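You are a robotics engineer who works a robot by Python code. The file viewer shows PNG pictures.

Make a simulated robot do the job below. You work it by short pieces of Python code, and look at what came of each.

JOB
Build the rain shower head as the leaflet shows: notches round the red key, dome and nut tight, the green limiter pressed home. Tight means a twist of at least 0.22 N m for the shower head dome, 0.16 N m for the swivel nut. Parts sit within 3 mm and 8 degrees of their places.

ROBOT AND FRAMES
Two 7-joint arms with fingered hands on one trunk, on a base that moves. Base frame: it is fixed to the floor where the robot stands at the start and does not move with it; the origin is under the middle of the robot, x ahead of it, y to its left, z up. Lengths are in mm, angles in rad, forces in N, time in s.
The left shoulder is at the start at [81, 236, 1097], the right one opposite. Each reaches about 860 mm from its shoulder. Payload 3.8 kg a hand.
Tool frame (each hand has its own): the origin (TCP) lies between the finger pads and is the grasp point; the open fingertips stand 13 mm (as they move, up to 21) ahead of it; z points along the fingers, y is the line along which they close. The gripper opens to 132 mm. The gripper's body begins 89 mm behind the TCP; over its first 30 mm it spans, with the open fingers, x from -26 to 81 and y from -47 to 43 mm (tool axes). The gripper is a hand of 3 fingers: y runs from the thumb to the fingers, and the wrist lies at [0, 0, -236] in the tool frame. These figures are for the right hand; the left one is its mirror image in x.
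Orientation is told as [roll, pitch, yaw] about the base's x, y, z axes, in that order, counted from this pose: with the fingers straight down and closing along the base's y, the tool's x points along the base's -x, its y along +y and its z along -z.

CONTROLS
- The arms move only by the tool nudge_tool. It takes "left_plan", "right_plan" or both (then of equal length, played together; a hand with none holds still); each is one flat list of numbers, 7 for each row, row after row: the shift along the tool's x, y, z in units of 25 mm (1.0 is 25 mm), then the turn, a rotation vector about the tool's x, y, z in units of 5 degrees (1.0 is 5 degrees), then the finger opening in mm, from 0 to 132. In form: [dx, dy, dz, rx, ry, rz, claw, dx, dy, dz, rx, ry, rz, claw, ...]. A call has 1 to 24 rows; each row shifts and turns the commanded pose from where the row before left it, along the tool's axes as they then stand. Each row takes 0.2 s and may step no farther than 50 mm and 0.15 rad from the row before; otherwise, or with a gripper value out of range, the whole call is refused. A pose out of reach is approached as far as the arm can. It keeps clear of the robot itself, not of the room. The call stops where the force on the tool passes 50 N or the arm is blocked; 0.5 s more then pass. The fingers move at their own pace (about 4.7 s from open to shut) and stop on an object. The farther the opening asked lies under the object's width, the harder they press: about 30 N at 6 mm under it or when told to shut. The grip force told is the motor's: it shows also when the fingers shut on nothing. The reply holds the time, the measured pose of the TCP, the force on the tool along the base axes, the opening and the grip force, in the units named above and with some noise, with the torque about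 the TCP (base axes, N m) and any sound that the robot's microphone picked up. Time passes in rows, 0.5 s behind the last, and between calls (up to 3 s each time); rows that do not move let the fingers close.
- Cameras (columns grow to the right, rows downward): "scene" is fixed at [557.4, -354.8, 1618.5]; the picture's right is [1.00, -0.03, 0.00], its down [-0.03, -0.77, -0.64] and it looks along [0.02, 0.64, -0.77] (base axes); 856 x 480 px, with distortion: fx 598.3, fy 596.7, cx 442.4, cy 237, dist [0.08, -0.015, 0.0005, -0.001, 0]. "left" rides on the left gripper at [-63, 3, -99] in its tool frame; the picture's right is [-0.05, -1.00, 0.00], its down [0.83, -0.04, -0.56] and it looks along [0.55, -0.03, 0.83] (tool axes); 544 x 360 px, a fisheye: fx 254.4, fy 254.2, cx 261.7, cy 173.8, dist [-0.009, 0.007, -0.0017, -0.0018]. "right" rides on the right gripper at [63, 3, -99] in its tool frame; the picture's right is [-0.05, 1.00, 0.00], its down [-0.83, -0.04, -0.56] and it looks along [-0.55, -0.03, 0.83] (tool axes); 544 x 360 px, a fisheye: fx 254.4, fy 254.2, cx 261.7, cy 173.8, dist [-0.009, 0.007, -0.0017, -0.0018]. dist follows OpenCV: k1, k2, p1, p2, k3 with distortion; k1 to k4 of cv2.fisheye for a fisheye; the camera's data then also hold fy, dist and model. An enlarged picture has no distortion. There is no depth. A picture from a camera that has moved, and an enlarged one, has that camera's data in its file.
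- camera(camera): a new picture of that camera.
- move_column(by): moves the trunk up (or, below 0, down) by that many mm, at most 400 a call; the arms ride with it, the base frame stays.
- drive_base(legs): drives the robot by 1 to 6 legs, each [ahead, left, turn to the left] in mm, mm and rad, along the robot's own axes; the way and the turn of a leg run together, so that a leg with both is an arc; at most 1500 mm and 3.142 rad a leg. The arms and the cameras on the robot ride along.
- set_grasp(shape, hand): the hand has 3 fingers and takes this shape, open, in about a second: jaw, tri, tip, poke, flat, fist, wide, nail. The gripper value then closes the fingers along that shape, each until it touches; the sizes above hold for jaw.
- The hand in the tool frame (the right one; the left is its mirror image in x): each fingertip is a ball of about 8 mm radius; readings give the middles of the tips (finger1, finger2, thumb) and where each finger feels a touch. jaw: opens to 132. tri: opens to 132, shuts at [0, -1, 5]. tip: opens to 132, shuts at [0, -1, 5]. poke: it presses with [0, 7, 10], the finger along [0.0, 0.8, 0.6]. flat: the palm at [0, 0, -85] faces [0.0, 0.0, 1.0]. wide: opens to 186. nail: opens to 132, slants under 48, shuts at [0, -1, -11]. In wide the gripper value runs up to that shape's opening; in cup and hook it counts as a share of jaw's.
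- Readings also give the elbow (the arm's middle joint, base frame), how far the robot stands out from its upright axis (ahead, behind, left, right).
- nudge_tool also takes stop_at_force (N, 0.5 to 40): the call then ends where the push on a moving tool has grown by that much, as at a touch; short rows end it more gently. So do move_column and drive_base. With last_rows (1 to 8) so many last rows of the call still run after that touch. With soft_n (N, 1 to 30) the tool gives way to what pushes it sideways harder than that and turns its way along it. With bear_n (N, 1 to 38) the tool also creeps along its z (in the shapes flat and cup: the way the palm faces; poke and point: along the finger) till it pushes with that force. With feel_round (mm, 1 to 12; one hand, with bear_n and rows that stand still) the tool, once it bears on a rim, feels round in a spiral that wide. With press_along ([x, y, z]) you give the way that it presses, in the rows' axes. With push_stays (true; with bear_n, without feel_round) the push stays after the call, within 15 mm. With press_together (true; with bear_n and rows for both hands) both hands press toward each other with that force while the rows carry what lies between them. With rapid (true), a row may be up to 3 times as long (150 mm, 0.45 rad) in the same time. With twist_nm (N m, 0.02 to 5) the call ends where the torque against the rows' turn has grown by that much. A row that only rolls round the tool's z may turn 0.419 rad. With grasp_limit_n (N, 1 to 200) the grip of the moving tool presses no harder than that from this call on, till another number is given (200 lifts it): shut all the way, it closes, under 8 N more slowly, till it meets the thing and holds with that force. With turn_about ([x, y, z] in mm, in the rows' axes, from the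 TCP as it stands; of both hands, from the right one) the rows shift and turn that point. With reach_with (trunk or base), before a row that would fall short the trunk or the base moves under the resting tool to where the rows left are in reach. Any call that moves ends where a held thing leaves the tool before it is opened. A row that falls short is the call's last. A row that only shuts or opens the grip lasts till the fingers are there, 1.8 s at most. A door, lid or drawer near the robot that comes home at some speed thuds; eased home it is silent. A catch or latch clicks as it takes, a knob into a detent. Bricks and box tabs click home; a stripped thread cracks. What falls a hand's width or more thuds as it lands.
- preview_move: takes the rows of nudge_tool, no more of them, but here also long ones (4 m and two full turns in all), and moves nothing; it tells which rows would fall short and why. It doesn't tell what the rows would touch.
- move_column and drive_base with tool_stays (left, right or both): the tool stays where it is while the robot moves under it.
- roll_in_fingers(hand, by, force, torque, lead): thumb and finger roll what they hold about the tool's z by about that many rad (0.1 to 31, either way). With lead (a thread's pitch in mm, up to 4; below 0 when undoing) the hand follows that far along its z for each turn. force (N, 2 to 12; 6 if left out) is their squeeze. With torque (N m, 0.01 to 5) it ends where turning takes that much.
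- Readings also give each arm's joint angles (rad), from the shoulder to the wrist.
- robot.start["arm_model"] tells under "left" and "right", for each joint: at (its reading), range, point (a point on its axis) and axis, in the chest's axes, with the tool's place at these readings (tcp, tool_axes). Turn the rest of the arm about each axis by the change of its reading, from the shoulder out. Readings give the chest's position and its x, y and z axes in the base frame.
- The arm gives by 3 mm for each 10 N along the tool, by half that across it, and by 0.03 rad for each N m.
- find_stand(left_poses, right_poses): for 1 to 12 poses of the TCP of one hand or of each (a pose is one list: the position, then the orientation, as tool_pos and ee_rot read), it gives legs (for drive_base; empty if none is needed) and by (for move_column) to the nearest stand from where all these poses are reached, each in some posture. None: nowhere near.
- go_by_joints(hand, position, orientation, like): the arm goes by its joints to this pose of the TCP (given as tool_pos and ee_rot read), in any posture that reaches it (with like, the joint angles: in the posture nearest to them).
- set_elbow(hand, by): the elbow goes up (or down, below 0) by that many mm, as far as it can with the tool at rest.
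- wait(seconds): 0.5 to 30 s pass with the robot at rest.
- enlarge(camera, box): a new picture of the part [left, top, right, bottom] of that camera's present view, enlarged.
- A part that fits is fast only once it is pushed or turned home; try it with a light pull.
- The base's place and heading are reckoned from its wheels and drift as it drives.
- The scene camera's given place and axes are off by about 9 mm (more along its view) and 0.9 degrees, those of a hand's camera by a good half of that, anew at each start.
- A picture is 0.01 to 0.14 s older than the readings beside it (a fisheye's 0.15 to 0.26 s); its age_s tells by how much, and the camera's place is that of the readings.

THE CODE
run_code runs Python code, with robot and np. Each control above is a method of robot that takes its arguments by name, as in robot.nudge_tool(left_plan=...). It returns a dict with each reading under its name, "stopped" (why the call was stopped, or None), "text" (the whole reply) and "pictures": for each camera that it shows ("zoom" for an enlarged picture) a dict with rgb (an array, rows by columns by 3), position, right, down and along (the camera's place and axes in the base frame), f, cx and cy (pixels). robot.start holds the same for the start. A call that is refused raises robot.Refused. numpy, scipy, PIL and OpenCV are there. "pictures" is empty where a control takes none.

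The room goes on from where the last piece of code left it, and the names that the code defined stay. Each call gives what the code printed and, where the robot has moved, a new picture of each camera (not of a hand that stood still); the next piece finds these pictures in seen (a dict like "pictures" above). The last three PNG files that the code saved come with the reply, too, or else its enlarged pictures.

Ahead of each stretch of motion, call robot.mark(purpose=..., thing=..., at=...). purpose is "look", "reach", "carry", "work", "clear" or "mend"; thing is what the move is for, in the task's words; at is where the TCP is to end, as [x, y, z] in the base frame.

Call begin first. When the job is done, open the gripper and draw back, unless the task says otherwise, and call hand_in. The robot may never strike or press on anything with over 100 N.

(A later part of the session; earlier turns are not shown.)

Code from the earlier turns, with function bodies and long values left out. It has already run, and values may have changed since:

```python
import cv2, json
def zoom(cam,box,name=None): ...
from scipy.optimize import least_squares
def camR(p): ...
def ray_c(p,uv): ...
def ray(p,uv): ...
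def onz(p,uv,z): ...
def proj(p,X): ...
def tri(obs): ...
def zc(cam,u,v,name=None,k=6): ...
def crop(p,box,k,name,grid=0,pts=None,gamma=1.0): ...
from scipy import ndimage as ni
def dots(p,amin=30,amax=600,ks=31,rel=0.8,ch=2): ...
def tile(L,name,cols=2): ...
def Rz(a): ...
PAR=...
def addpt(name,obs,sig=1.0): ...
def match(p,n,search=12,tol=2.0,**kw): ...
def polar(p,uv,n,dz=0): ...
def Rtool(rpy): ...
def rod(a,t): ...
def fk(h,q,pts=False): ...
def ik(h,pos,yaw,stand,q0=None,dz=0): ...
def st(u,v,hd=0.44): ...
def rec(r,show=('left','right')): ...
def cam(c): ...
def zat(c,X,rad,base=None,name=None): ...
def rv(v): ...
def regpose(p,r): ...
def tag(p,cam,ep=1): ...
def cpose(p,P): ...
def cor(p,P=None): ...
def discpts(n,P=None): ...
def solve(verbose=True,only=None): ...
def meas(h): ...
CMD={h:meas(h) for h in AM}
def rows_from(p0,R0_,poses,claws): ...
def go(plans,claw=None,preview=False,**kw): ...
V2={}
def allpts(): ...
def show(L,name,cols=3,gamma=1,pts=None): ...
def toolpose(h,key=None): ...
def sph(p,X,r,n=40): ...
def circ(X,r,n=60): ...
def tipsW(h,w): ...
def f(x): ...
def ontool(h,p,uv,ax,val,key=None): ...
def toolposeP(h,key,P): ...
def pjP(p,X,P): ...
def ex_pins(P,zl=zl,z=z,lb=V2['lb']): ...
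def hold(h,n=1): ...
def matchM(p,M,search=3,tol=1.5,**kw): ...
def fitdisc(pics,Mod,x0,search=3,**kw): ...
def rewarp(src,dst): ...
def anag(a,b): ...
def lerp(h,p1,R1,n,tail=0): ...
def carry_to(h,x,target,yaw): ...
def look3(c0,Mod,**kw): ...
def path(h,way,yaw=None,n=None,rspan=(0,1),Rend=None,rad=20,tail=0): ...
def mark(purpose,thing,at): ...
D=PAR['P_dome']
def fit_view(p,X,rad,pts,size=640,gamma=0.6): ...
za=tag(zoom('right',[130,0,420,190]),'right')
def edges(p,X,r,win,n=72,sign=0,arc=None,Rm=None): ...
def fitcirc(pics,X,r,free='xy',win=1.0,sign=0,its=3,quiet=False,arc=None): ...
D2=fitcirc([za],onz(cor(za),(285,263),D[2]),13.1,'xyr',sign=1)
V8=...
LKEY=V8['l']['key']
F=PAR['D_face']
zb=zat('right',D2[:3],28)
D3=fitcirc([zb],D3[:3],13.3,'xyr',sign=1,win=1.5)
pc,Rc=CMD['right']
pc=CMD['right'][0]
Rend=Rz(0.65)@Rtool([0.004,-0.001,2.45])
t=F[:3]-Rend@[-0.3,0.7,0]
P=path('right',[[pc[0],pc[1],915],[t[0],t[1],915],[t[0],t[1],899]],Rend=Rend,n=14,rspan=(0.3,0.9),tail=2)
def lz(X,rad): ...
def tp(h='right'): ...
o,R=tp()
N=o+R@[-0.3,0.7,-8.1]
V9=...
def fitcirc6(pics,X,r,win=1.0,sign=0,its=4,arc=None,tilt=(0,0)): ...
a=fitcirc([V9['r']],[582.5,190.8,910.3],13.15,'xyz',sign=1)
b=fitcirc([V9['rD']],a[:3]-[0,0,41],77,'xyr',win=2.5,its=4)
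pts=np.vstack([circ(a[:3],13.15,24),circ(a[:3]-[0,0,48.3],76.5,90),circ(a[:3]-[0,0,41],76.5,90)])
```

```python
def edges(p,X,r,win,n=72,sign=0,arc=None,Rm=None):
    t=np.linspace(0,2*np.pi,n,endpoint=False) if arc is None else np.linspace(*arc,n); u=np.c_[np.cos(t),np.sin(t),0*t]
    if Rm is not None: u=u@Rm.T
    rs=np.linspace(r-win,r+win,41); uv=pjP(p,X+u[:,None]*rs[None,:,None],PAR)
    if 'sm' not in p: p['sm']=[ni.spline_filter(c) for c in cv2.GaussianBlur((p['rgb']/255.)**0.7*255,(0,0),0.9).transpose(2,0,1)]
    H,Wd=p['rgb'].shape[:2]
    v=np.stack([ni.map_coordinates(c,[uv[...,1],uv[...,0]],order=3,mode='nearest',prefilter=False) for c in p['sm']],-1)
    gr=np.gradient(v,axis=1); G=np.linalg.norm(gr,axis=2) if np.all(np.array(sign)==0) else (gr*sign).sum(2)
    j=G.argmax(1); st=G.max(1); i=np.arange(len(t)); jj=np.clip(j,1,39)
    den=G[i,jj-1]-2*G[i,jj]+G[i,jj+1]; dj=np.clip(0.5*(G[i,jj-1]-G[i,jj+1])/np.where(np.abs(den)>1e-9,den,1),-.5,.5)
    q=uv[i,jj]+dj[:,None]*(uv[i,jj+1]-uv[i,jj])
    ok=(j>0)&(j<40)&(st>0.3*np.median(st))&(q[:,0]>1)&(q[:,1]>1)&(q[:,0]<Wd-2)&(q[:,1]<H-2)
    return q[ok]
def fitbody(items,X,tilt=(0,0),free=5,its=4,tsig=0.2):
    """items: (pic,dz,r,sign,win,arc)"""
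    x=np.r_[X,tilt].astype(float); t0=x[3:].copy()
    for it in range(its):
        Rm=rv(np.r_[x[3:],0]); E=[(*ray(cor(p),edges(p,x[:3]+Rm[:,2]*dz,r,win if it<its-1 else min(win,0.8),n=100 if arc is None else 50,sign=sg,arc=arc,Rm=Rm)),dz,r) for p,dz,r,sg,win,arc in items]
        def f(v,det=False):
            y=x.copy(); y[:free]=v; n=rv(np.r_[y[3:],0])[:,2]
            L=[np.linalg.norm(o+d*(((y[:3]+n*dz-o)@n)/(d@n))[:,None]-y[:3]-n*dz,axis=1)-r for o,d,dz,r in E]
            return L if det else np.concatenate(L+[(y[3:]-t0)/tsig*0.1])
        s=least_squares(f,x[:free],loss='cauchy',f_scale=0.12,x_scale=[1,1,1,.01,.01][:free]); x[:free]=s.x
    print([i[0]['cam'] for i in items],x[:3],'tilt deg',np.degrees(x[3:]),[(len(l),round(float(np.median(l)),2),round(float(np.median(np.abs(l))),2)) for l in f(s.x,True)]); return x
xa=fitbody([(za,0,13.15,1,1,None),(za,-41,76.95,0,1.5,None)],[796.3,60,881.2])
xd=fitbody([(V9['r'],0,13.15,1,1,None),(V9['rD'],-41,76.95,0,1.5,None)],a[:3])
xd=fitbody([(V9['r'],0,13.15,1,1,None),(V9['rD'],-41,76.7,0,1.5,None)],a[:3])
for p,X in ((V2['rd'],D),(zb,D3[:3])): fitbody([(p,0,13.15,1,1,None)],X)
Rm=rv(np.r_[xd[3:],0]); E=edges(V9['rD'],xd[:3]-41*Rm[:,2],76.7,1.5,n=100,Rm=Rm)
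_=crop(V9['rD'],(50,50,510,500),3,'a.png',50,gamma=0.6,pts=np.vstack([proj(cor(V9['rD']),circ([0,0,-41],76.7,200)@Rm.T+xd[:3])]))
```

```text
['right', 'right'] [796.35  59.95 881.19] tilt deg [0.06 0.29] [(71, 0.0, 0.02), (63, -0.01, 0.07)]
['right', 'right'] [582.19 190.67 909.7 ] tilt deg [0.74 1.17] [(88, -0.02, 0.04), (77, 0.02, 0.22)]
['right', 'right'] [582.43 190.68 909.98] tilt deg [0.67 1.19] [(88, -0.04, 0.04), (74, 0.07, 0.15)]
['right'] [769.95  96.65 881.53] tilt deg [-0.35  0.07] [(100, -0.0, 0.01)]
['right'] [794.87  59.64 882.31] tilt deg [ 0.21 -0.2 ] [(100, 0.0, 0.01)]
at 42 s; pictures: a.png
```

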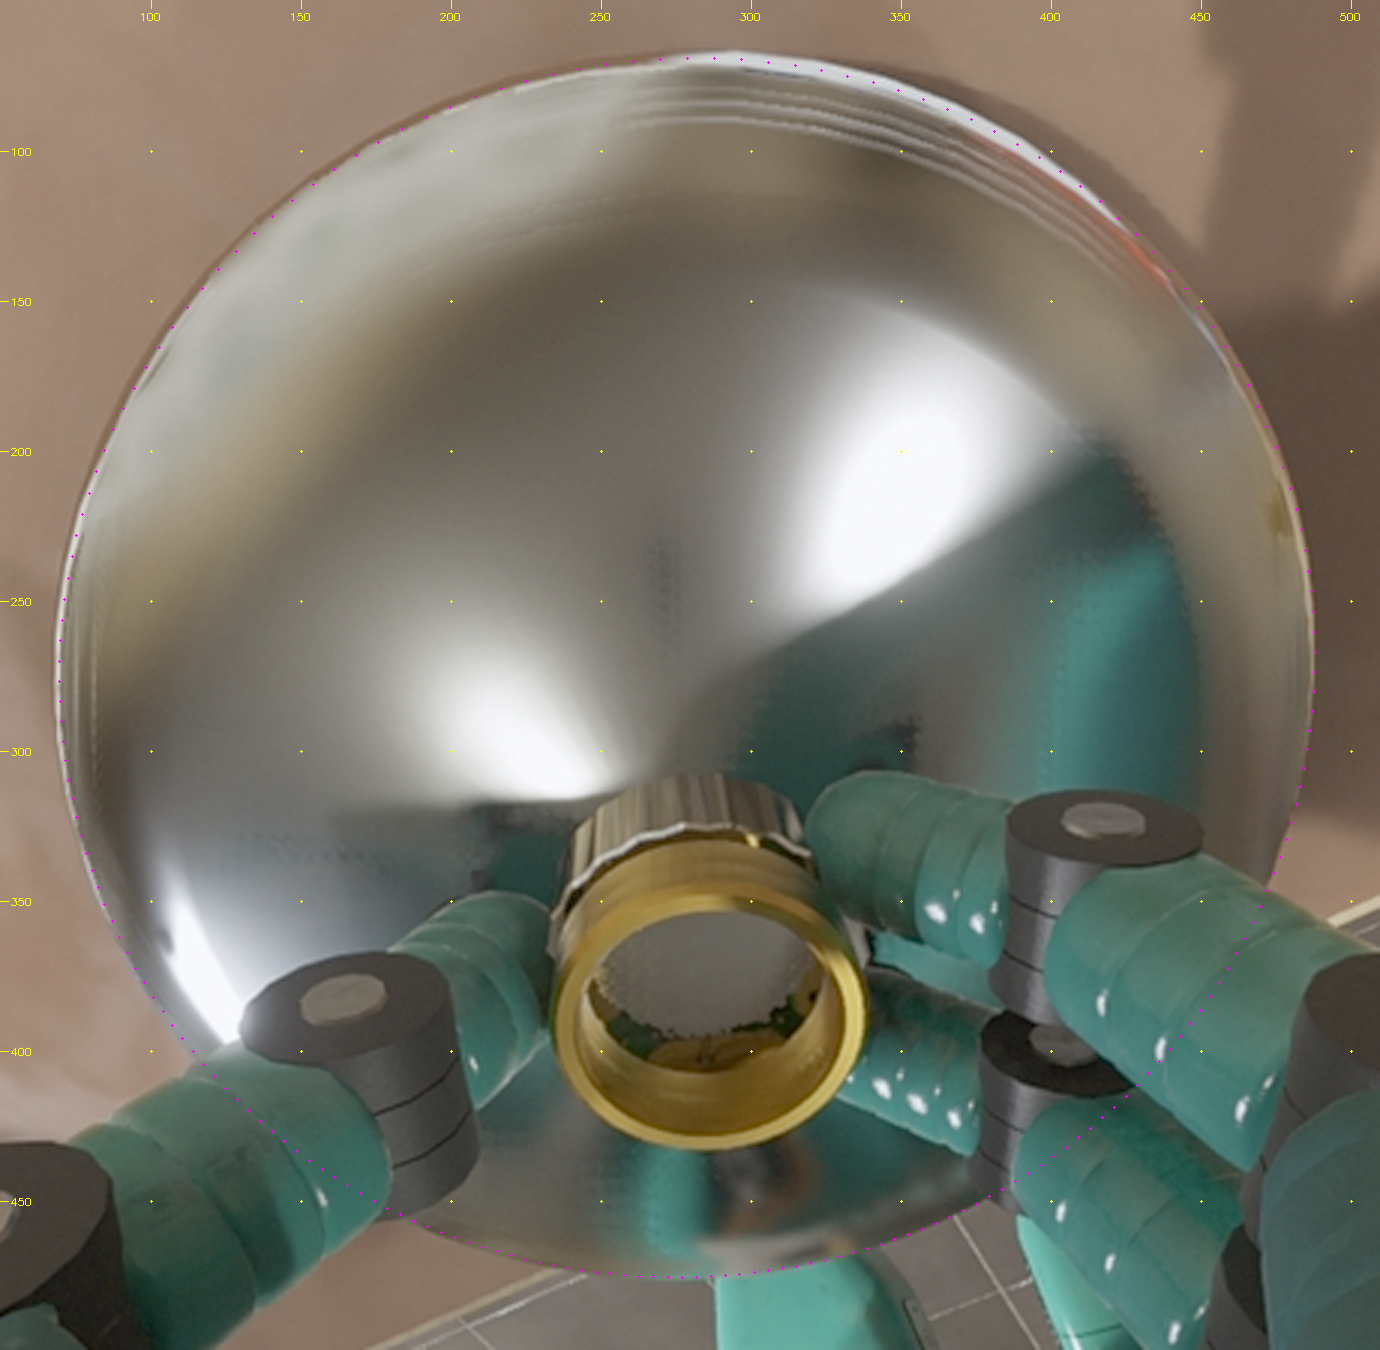

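```python
x=np.array([582.8,190.9,910,np.radians(0.7),np.radians(0.65),0])
p1,R1=carry_to('right',x,[F[0],F[1],904.5],0)
P=lerp('right',p1,R1,3)+[(p1-[0,0,d],R1) for d in np.arange(1,12.1,1)]
r=go({'right':P},stop_at_force=3)
def neck(N,pic=True):
    V={'r':zat('right',N,28),'l':lz(N,30),'s':tag(zc('scene',437,285,k=5),'scene'),'rD':zat('right',N-[0,0,42],85),'lD':lz(N-[0,0,45],88)}
    x=fitbody([(V['r'],0,13.15,1,1.5,None)],N); fitbody([(V['r'],0,13.15,1,1,None),(V['rD'],-41,76.7,0,1.5,None)],x[:3]); N=np.array([F[0],F[1],x[2]])
    pts=np.vstack([circ(N,13.15,24),circ(N-[0,0,48.5],76.8,90),circ(F[:3]-[0,0,1.5],75,90)])
    if pic: tile([fit_view(V[k],N-[0,0,45],85,pts,950,0.5) for k in ('s','lD')],'a.png')
    return V,x
o,R=tp(); V10,x=neck(np.array([F[0],F[1],o[2]+10]))
```

```text
t 44.2 stopped: stopped in row 8 (right hand): the force on the tool changed by as much as was asked; the commanded pose now lies on the row's line, as far along as the tool got
  right pos [581.3, 193.9, 891.6] rot [0.017, 0.007, 3.094] F [-0.1, 1.0, -1.2] T [0.01, 0.01, 0.02] w 25.0 gf 29.8
    tips [[12.8, 20.5, 4.6], [-11.8, 21.0, 5.2], [0.5, -20.2, 3.8]] q [1.822, 0.817, -1.131, 1.957, 1.587, -1.702, -2.728]
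  extra {'right_touch': [[8.8, 17.0, 5.4], [-8.3, 17.0, 4.9], [1.1, -14.6, 4.4]], "right joints allow a turn about the tool's z of": [5.76, -0.175], 'stopped in row 8 (right hand)': "the force on the tool changed by as much as was asked; the commanded pose now lies on the row's line, as far along as the tool got"}
    err [-0.25  1.55 10.12] [-1.09  3.9  -6.07]
['right'] [581.64 190.8  901.32] tilt deg [ 0.15 -0.04] [(84, 0.0, 0.01)]
['right', 'right'] [581.62 190.81 901.19] tilt deg [-0.14  0.84] [(84, -0.04, 0.05), (74, 0.04, 0.2)]
at 44 s; pictures: scene, right, a.png
```

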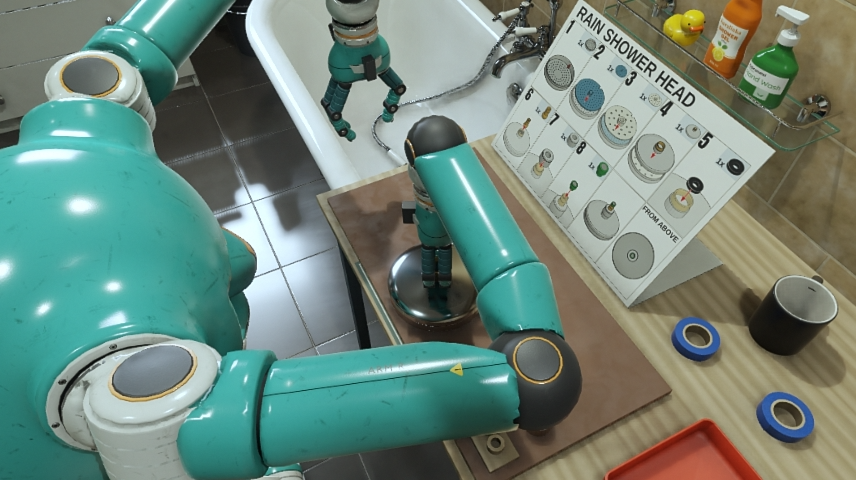

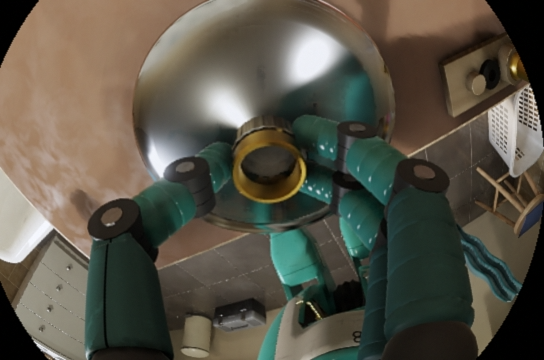

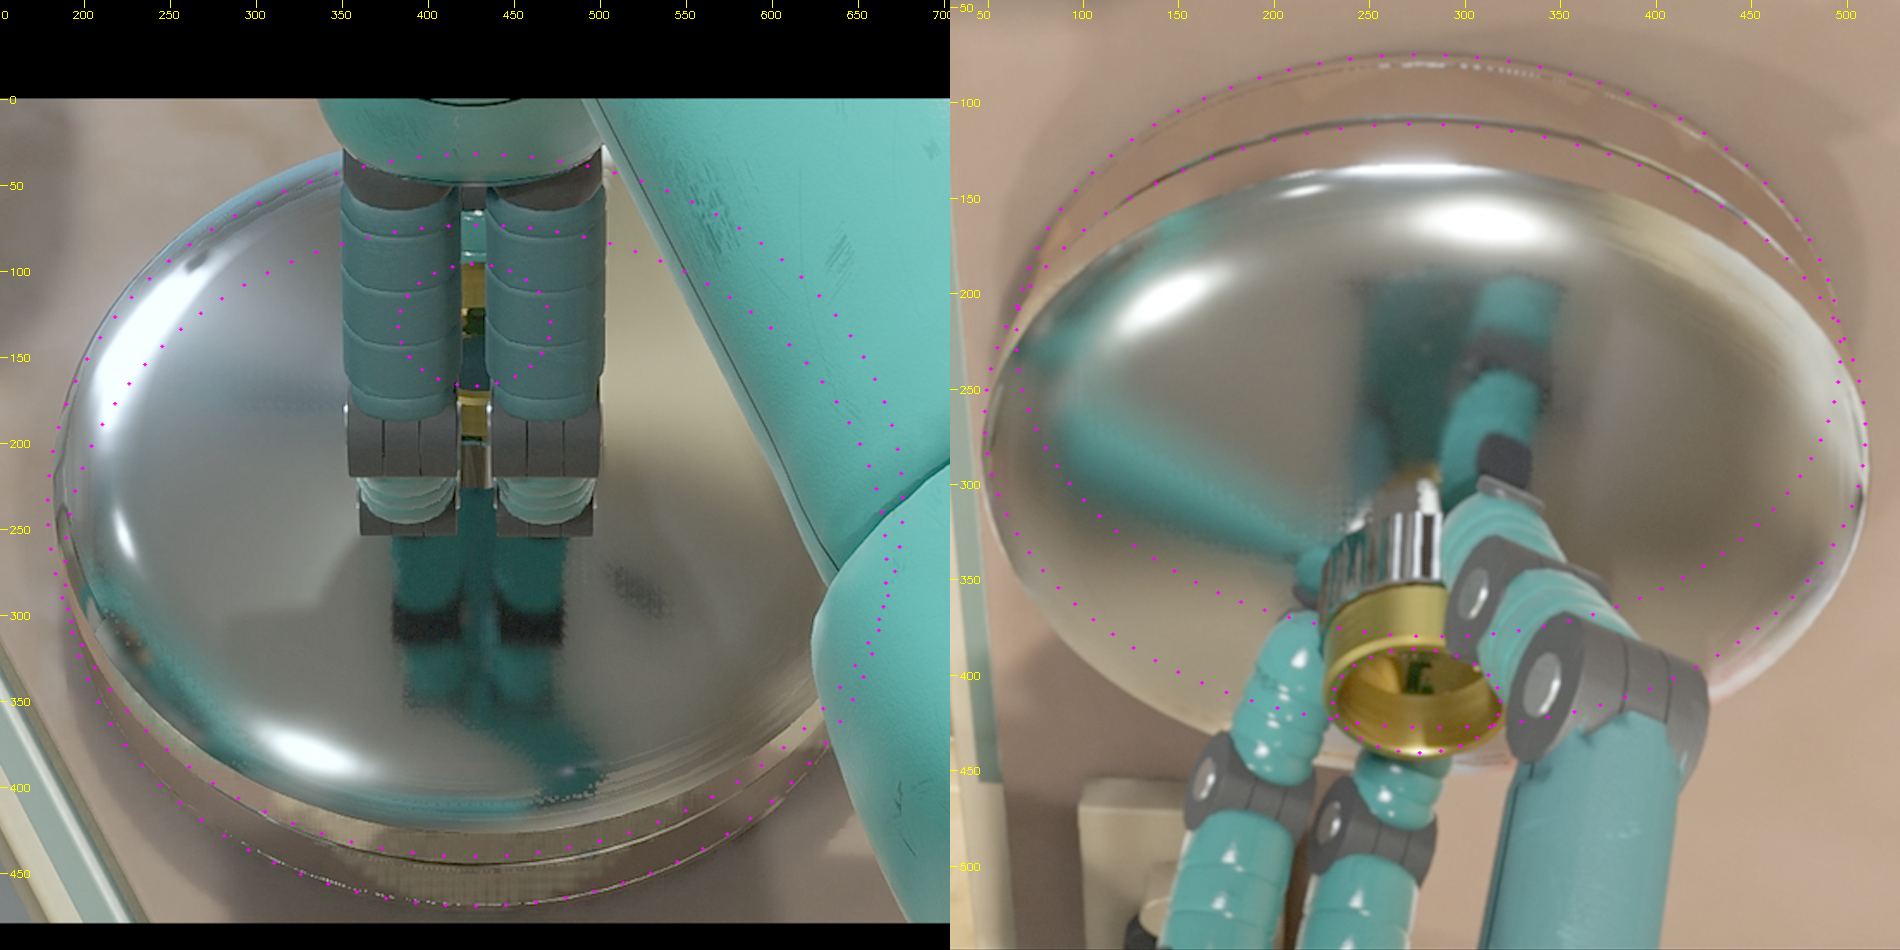

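```python
AX=R.T@(x[:3]-o); print('axis in tool',AX)
CMD['right']=(np.array([p1[0],p1[1],890.8]),R1)
def turn(h,ax,angs):
    p,R=CMD[h]; c=p+R@ax
    return [(c+Rz(a)@(p-c),Rz(a)@R) for a in angs]
mark('work','shower head dome',CMD['right'][0]-[0,0,4])
P=turn('right',AX,-np.cumsum([0,0,0.07]+[0.14]*11))
r=go({'right':P},bear_n=7,twist_nm=0.3)
o,R=tp(); V10,x=neck(np.array([F[0],F[1],o[2]+10]))
```

```text
axis in tool [ 0.61  2.05 -9.94]
t 47.5 stopped: None
  right pos [583.6, 191.4, 890.2] rot [0.022, 0.009, 1.489] F [0.2, -1.8, 6.2] T [0.03, 0.03, 0.02] w 25.3 gf 30.1
    tips [[12.8, 20.5, 4.6], [-11.8, 21.0, 5.2], [0.5, -20.2, 3.8]] q [1.791, 0.826, -1.098, 1.944, 1.592, -1.707, -1.152]
  extra {'right_touch': [[9.0, 17.1, 5.8], [-7.2, 16.8, 6.1], [1.9, -15.2, 3.7]], "right joints allow a turn about the tool's z of": [4.014, -1.745]}
    err [-0.31  0.62 -0.6 ] [ 2.35  6.09 -1.12]
['right'] [582.08 190.65 899.76] tilt deg [-0.51 -0.67] [(69, -0.0, 0.02)]
['right', 'right'] [582.14 190.46 899.87] tilt deg [0.12 0.09] [(68, -0.01, 0.02), (59, 0.0, 0.08)]
at 48 s; pictures: scene, right, a.png
```

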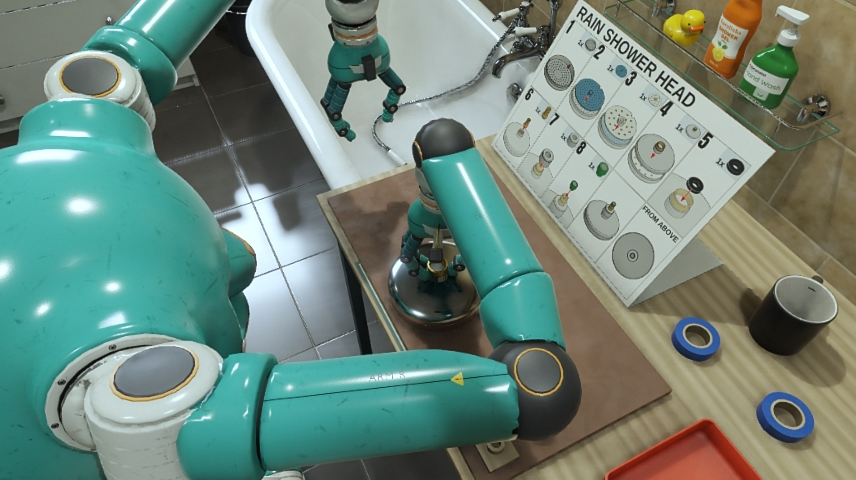

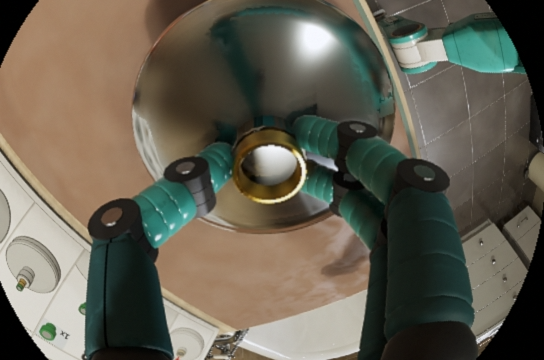

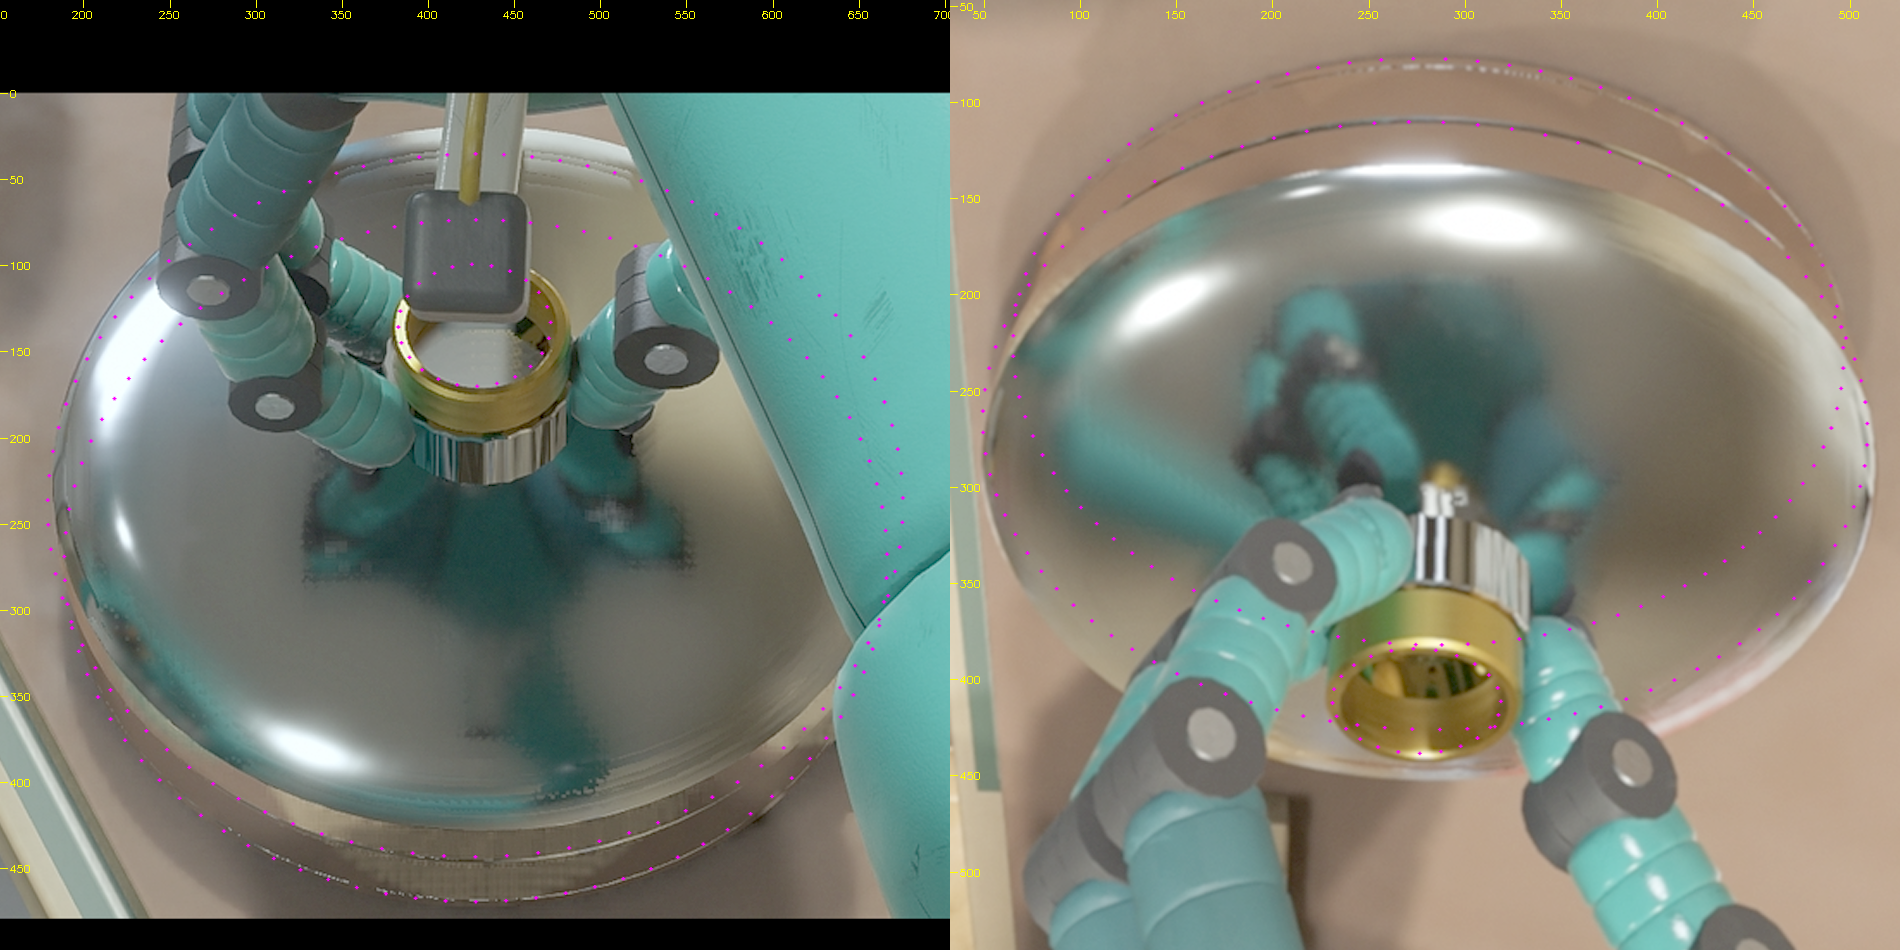

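```python
def neck2(V,z):
    return fitbody([(V['l'],0,13.15,1,0.9,None),(V['s'],0,13.15,(1,1,-2),0.9,(3.3,6.2)),(V['l'],-10,16,(-1,-1,2),0.9,(0.9,3.2)),(V['s'],-10,16,(-1,-1,2),0.9,(3.8,5.7))],[F[0]+.3,F[1],z],free=3)
neck2(V10,900.5)
CMD['right']=(CMD['right'][0]-[0,0,2.5],CMD['right'][1])
P=turn('right',AX,-np.cumsum([0.08]+[0.14]*14))
r=go({'right':P},bear_n=7,twist_nm=0.3)
o,R=tp(); V11,x=neck(np.array([F[0],F[1],o[2]+10])); _=neck2(V11,x[2]+0.4)
```

```text
['left', 'scene', 'left', 'scene'] [583.59 190.77 899.59] tilt deg [0. 0.] [(64, -0.02, 0.03), (45, -0.16, 0.28), (42, 0.15, 0.35), (41, 0.08, 0.19)]
t 51.1 stopped: None
  right pos [581.2, 188.5, 890.2] rot [0.017, 0.016, -0.548] F [-3.2, 1.7, 3.1] T [0.09, -0.08, 0.08] w 25.3 gf 30.3
    tips [[12.8, 20.5, 4.6], [-11.8, 21.0, 5.2], [0.5, -20.2, 3.8]] q [1.758, 0.836, -1.063, 1.993, 1.555, -1.71, 0.908]
  extra {'right_touch': [[8.6, 16.5, 6.4], [-7.9, 17.5, 6.7], [1.3, -14.5, 3.8]], "right joints allow a turn about the tool's z of": [2.094, -3.84]}
    err [-0.22 -0.05  1.9 ] [3.77 3.74 1.93]
['right'] [578.16 192.96 907.79] tilt deg [-0.5   4.61] [(81, 0.0, 0.06)]
['right', 'right'] [576.7  193.29 908.71] tilt deg [ 0.43 -0.03] [(72, 0.02, 0.03), (57, 0.02, 0.3)]
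['left', 'scene', 'left', 'scene'] [582.99 191.13 908.65] tilt deg [0. 0.] [(70, 0.13, 0.32), (15, 0.13, 0.29), (30, -0.26, 0.38), (34, -0.01, 0.07)]
at 51 s; pictures: scene, right, a.png
```

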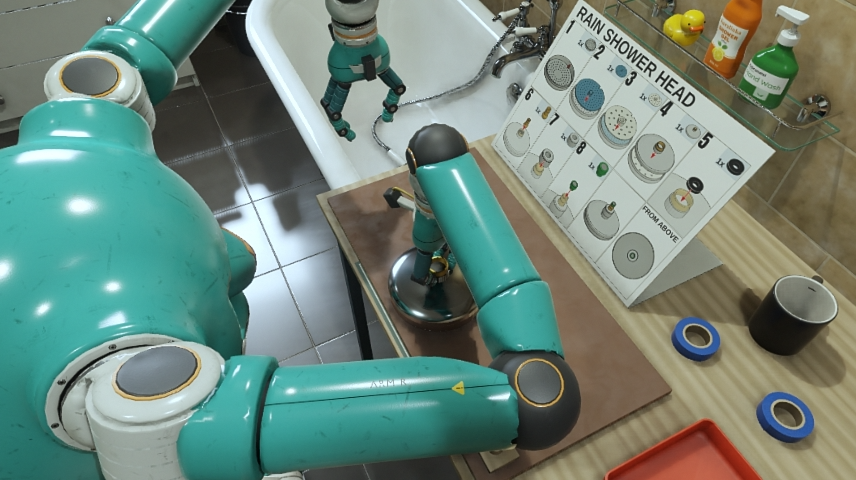

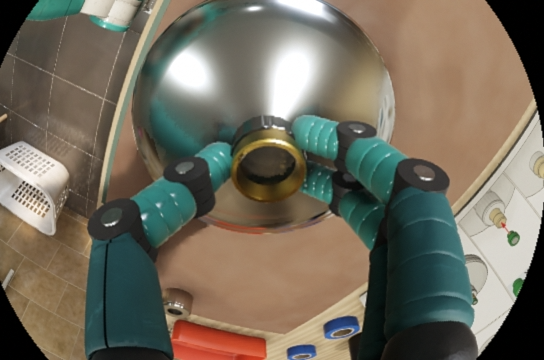

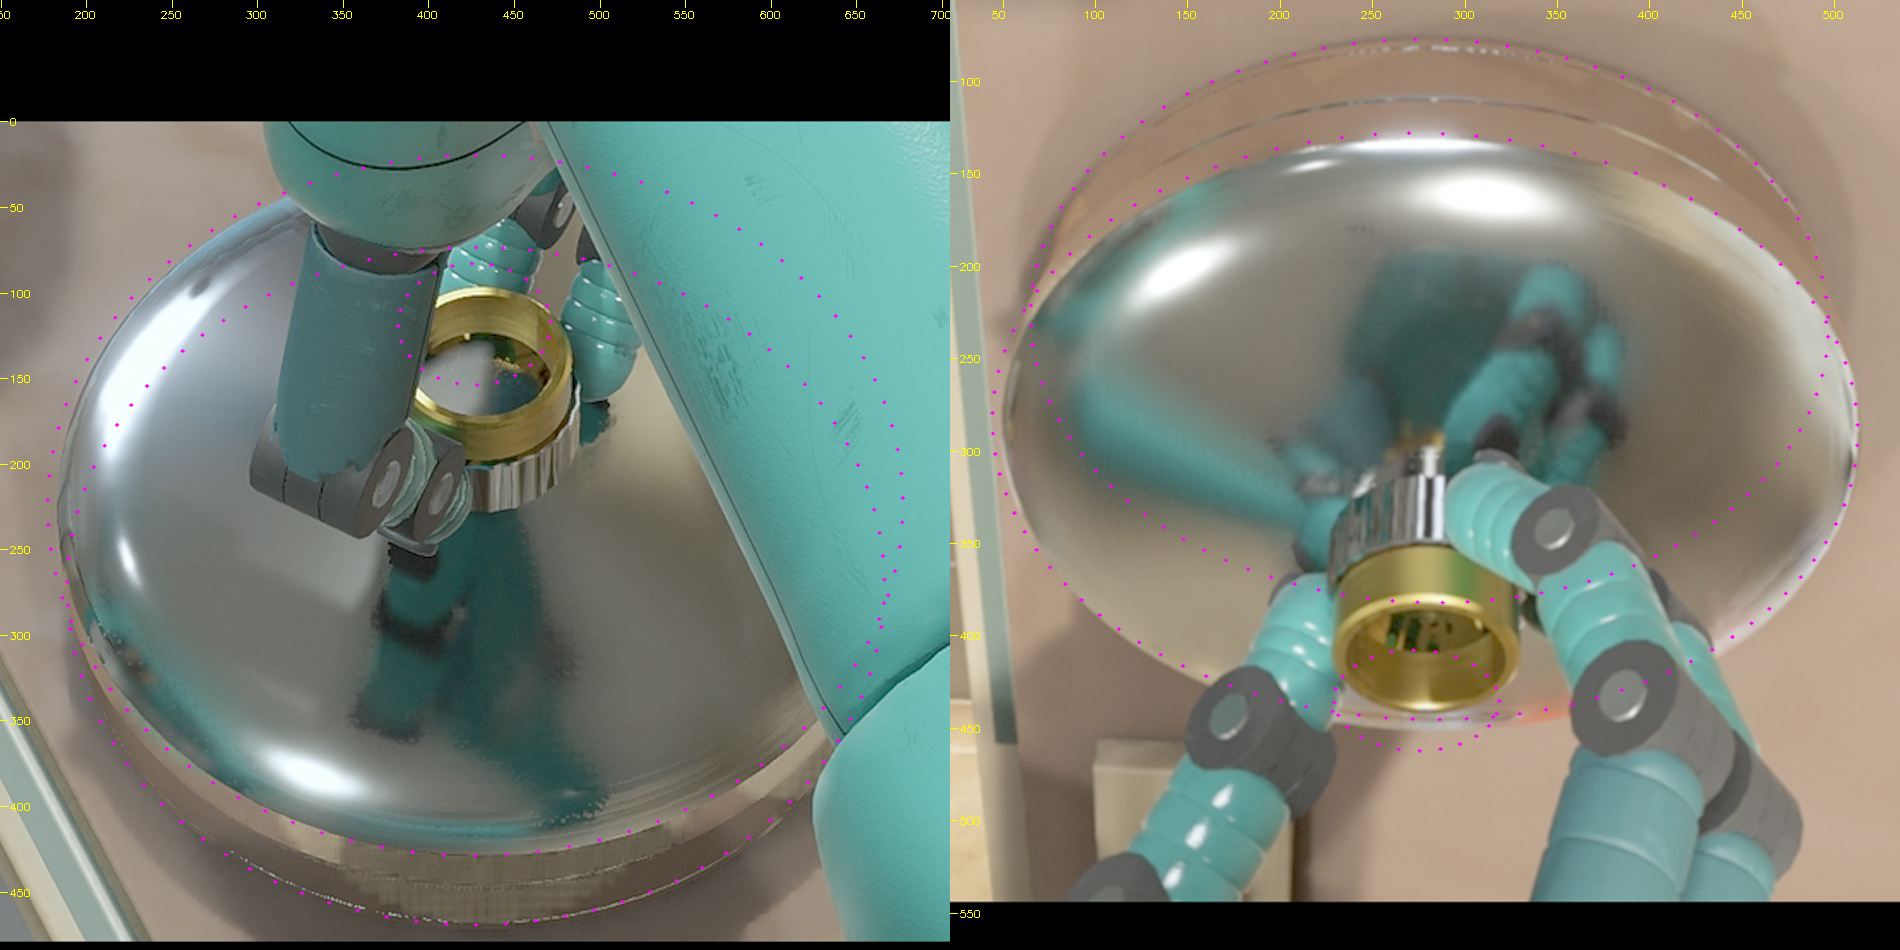

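```python
def neck2(V,X):
    return fitbody([(V['l'],0,13.15,1,0.9,None),(V['s'],0,13.15,1,0.9,None)],X,free=3)
V11['l']=lz([583,191,899],30); V11['lD']=lz([582,191.35,854.8],88)
_=neck2(V10,[583.3,190.8,899.6]); x=neck2(V11,[583.8,191,899])
fitbody([(V11['r'],0,13.15,1,0.8,None)],o+R@[0.5,2,-8.8])
print(o)
tile([anag(rewarp(V8['l'],V11['lD']),V11['lD']['rgb']),anag(rewarp(V10['lD'],V11['lD']),V11['lD']['rgb'])],'a.png')
tile([crop(rewarp(p,V11['s']),(170,280,520,479),2.6,None,20,gamma=0.5) for p in (V8['s'],V9['s'],V10['s'],V11['s'])],'b.png')
```

```text
['left', 'scene'] [583.19 191.53 900.23] tilt deg [0. 0.] [(64, -0.06, 0.06), (62, 0.0, 0.18)]
['left', 'scene'] [583.47 190.94 899.33] tilt deg [0. 0.] [(73, -0.04, 0.05), (60, -0.08, 0.12)]
['right'] [582.51 189.73 898.46] tilt deg [-0.58 -1.15] [(75, 0.0, 0.06)]
[581.58 188.66 889.67]
at 51 s; pictures: a.png, b.png
```

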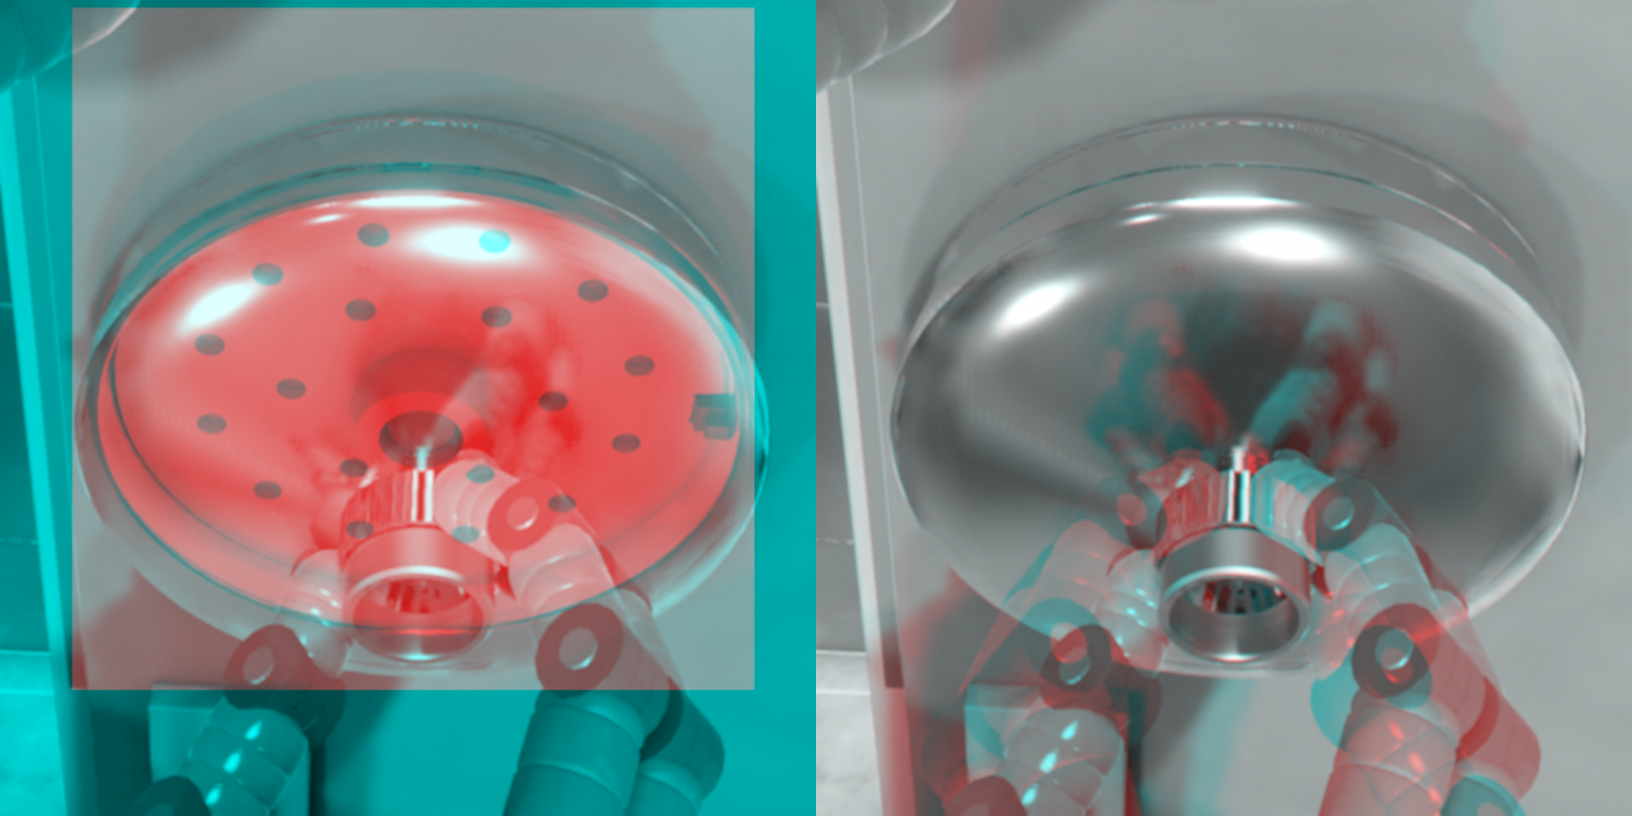

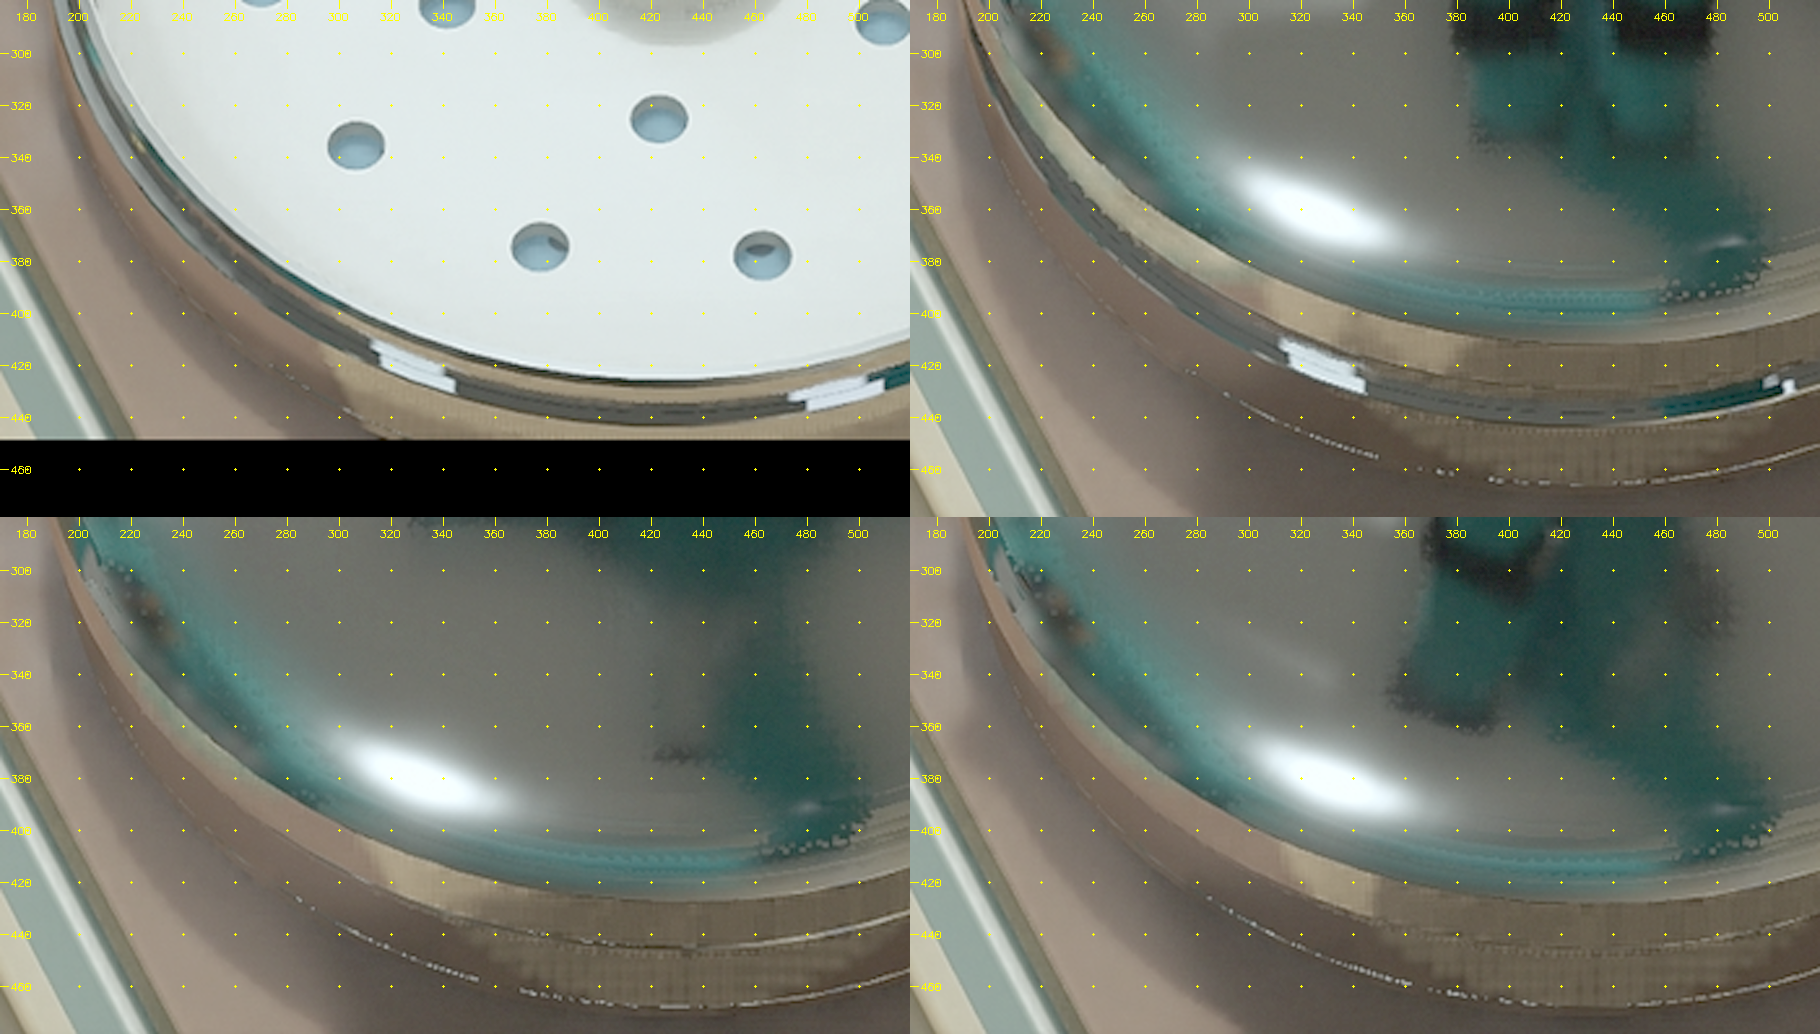

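```python
P=turn('right',AX,-np.cumsum([0.06]+[0.11]*17))
P=[(p+np.array([-0.5,0.3,0])*min(1,(i+1)/3),R_) for i,(p,R_) in enumerate(P)]
r=go({'right':P},bear_n=7,twist_nm=0.25)
def necklook(X):
    X=np.array(X,float); V={'l':lz(X,30),'s':tag(zc('scene',437,285,k=5),'scene'),'lD':lz([582,191.35,854.8],88)}
    x=neck2(V,X); pts=np.vstack([circ(x[:3],13.15,24),circ(x[:3]-[0,0,48.5],76.8,90)])
    tile([fit_view(V[k],x[:3]-[0,0,45],85,pts,800,0.5) for k in ('s','lD')],'a.png'); return V,x
V12,x=necklook([583.2,191.2,898.7])
```

```text
t 55.2 stopped: None
  right pos [581.6, 193.3, 890.4] rot [0.015, 0.006, -2.48] F [-1.1, 2.5, 5.4] T [-0.07, -0.05, 0.05] w 25.3 gf 29.7
    tips [[11.6, 20.0, 5.2], [-12.3, 19.8, 4.6], [0.5, -20.2, 3.8]] q [1.74, 0.785, -1.033, 1.97, 1.525, -1.778, 2.852]
  extra {'right_touch': [[9.2, 17.5, 5.5], [-8.0, 16.9, 5.8], [1.0, -15.2, 3.7]], "right joints allow a turn about the tool's z of": [0.175, -5.76]}
    err [1.69 1.38 2.1 ] [-2.4   4.27 -0.05]
['left', 'scene'] [583.47 191.13 898.32] tilt deg [0. 0.] [(55, 0.06, 0.21), (63, -0.0, 0.08)]
at 55 s; pictures: scene, right, a.png
```

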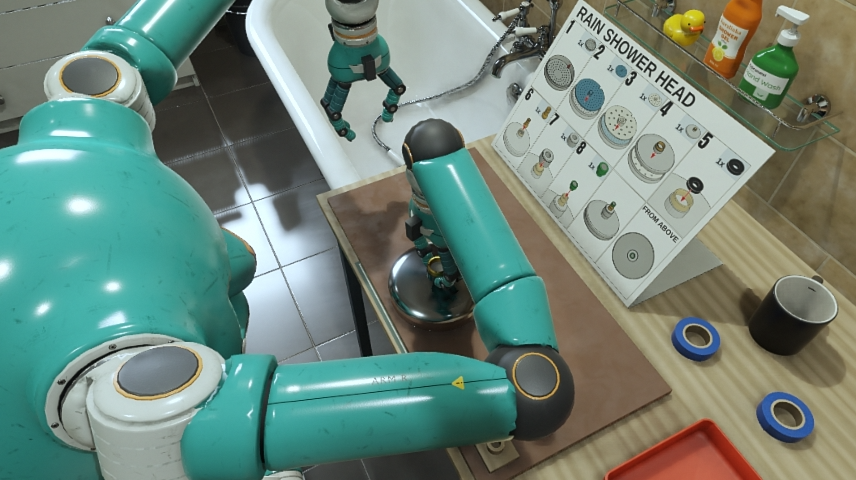

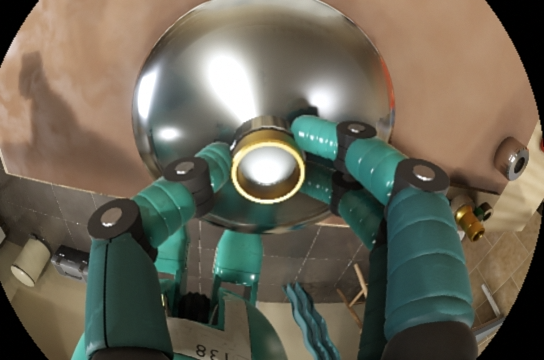

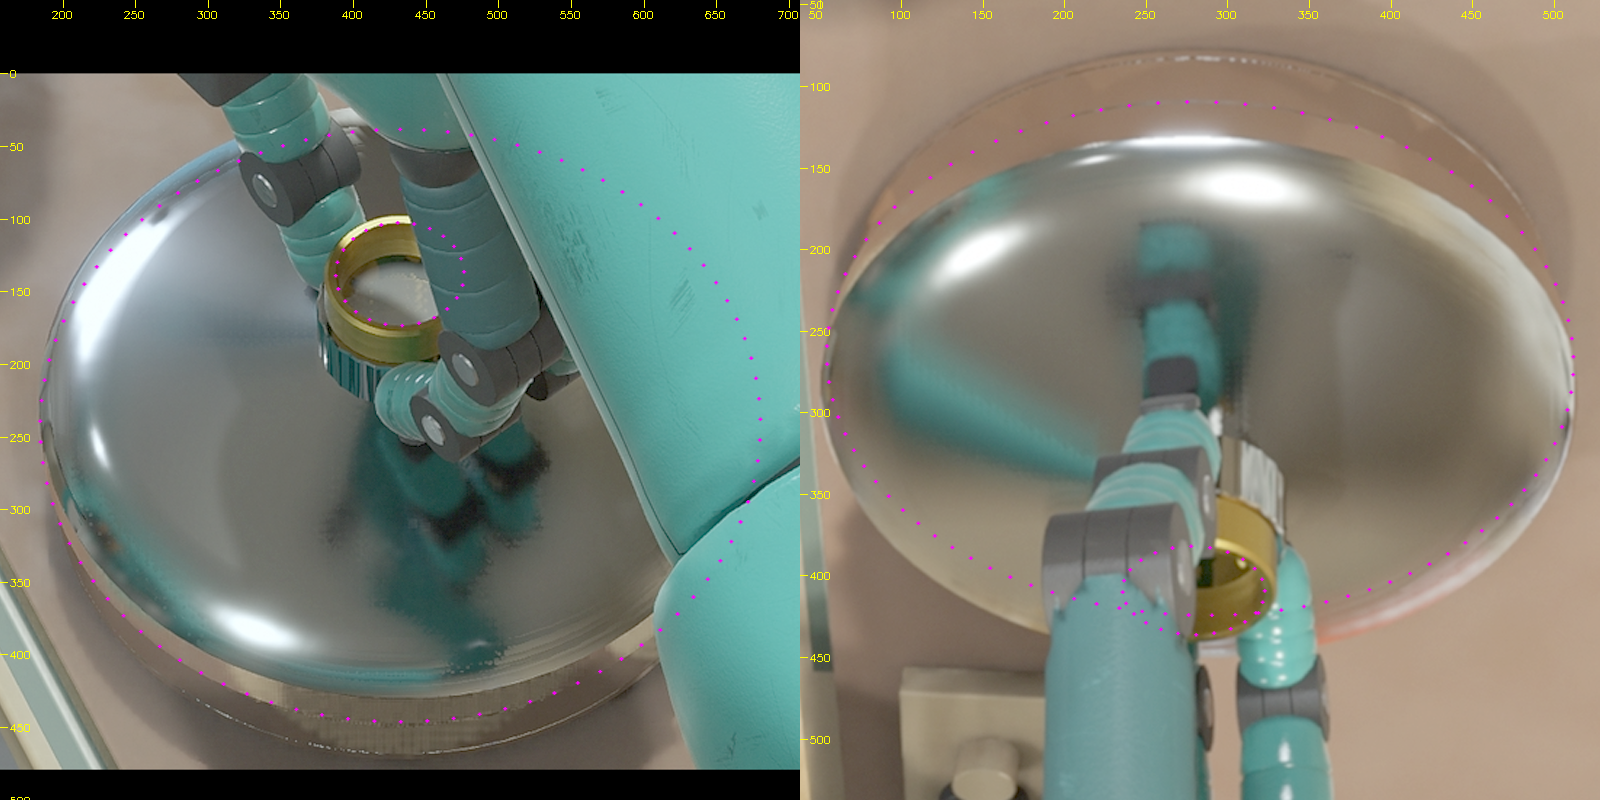

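```python
pc,Rc=CMD['right']; c=pc+Rc@AX+[-0.15,0.35,0]; y0=-2.48; AX2=np.array([0.4,2.1,0])
Rv=Rtool([0,0,y0]); pv=np.array([c[0],c[1],pc[2]+1.5])
P=[(pc+[0,0,0.7],Rc),(pc+[0,0,1.5],Rc),(pc+[0,0,1.5],Rc),(pv,Rv)]
angs=np.cumsum([0.2]+[0.4]*13+[0.18])
P+=[(pv,Rtool([0,0,y0+a])) for a in angs]; Re=P[-1][1]
pe=pv-Re@AX2-[0,0,0.7]
P+=[(pe,Re)]
r=go({'right':P},{'right':45})
o,R=tp(); zb=zat('right',x[:3],28); xx=fitbody([(zb,0,13.15,1,1.5,None)],x[:3]-[.9,.6,0],free=3); print('in tool',R.T@(xx[:3]-o))
V12,x=necklook(x[:3])
```

```text
t 60.4 stopped: None
  right pos [582.6, 193.1, 887.3] rot [0.007, -0.004, 3.095] F [-0.9, -0.9, 2.0] T [-0.1, 0.01, -0.03] w 47.3 gf 0.0
    tips [[12.4, 32.5, 4.6], [-11.5, 31.0, 5.3], [0.0, -31.7, 4.4]] q [1.784, 0.813, -1.096, 1.957, 1.569, -1.712, -2.742]
  extra {'right_touch': [[7.1, 31.9, 14.0], [-6.8, 30.8, 14.0], None], "right joints allow a turn about the tool's z of": [5.76, -0.175]}
    err [ 1.58 -0.1  -1.8 ] [-6.82  4.3  -4.99]
['right'] [582.86 192.33 899.42] tilt deg [0. 0.] [(98, -0.0, 0.01)]
in tool [  0.27   0.2  -12.2 ]
['left', 'scene'] [584.07 191.39 898.07] tilt deg [0. 0.] [(70, 0.08, 0.17), (61, 0.05, 0.22)]
at 60 s; pictures: scene, right, a.png
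```

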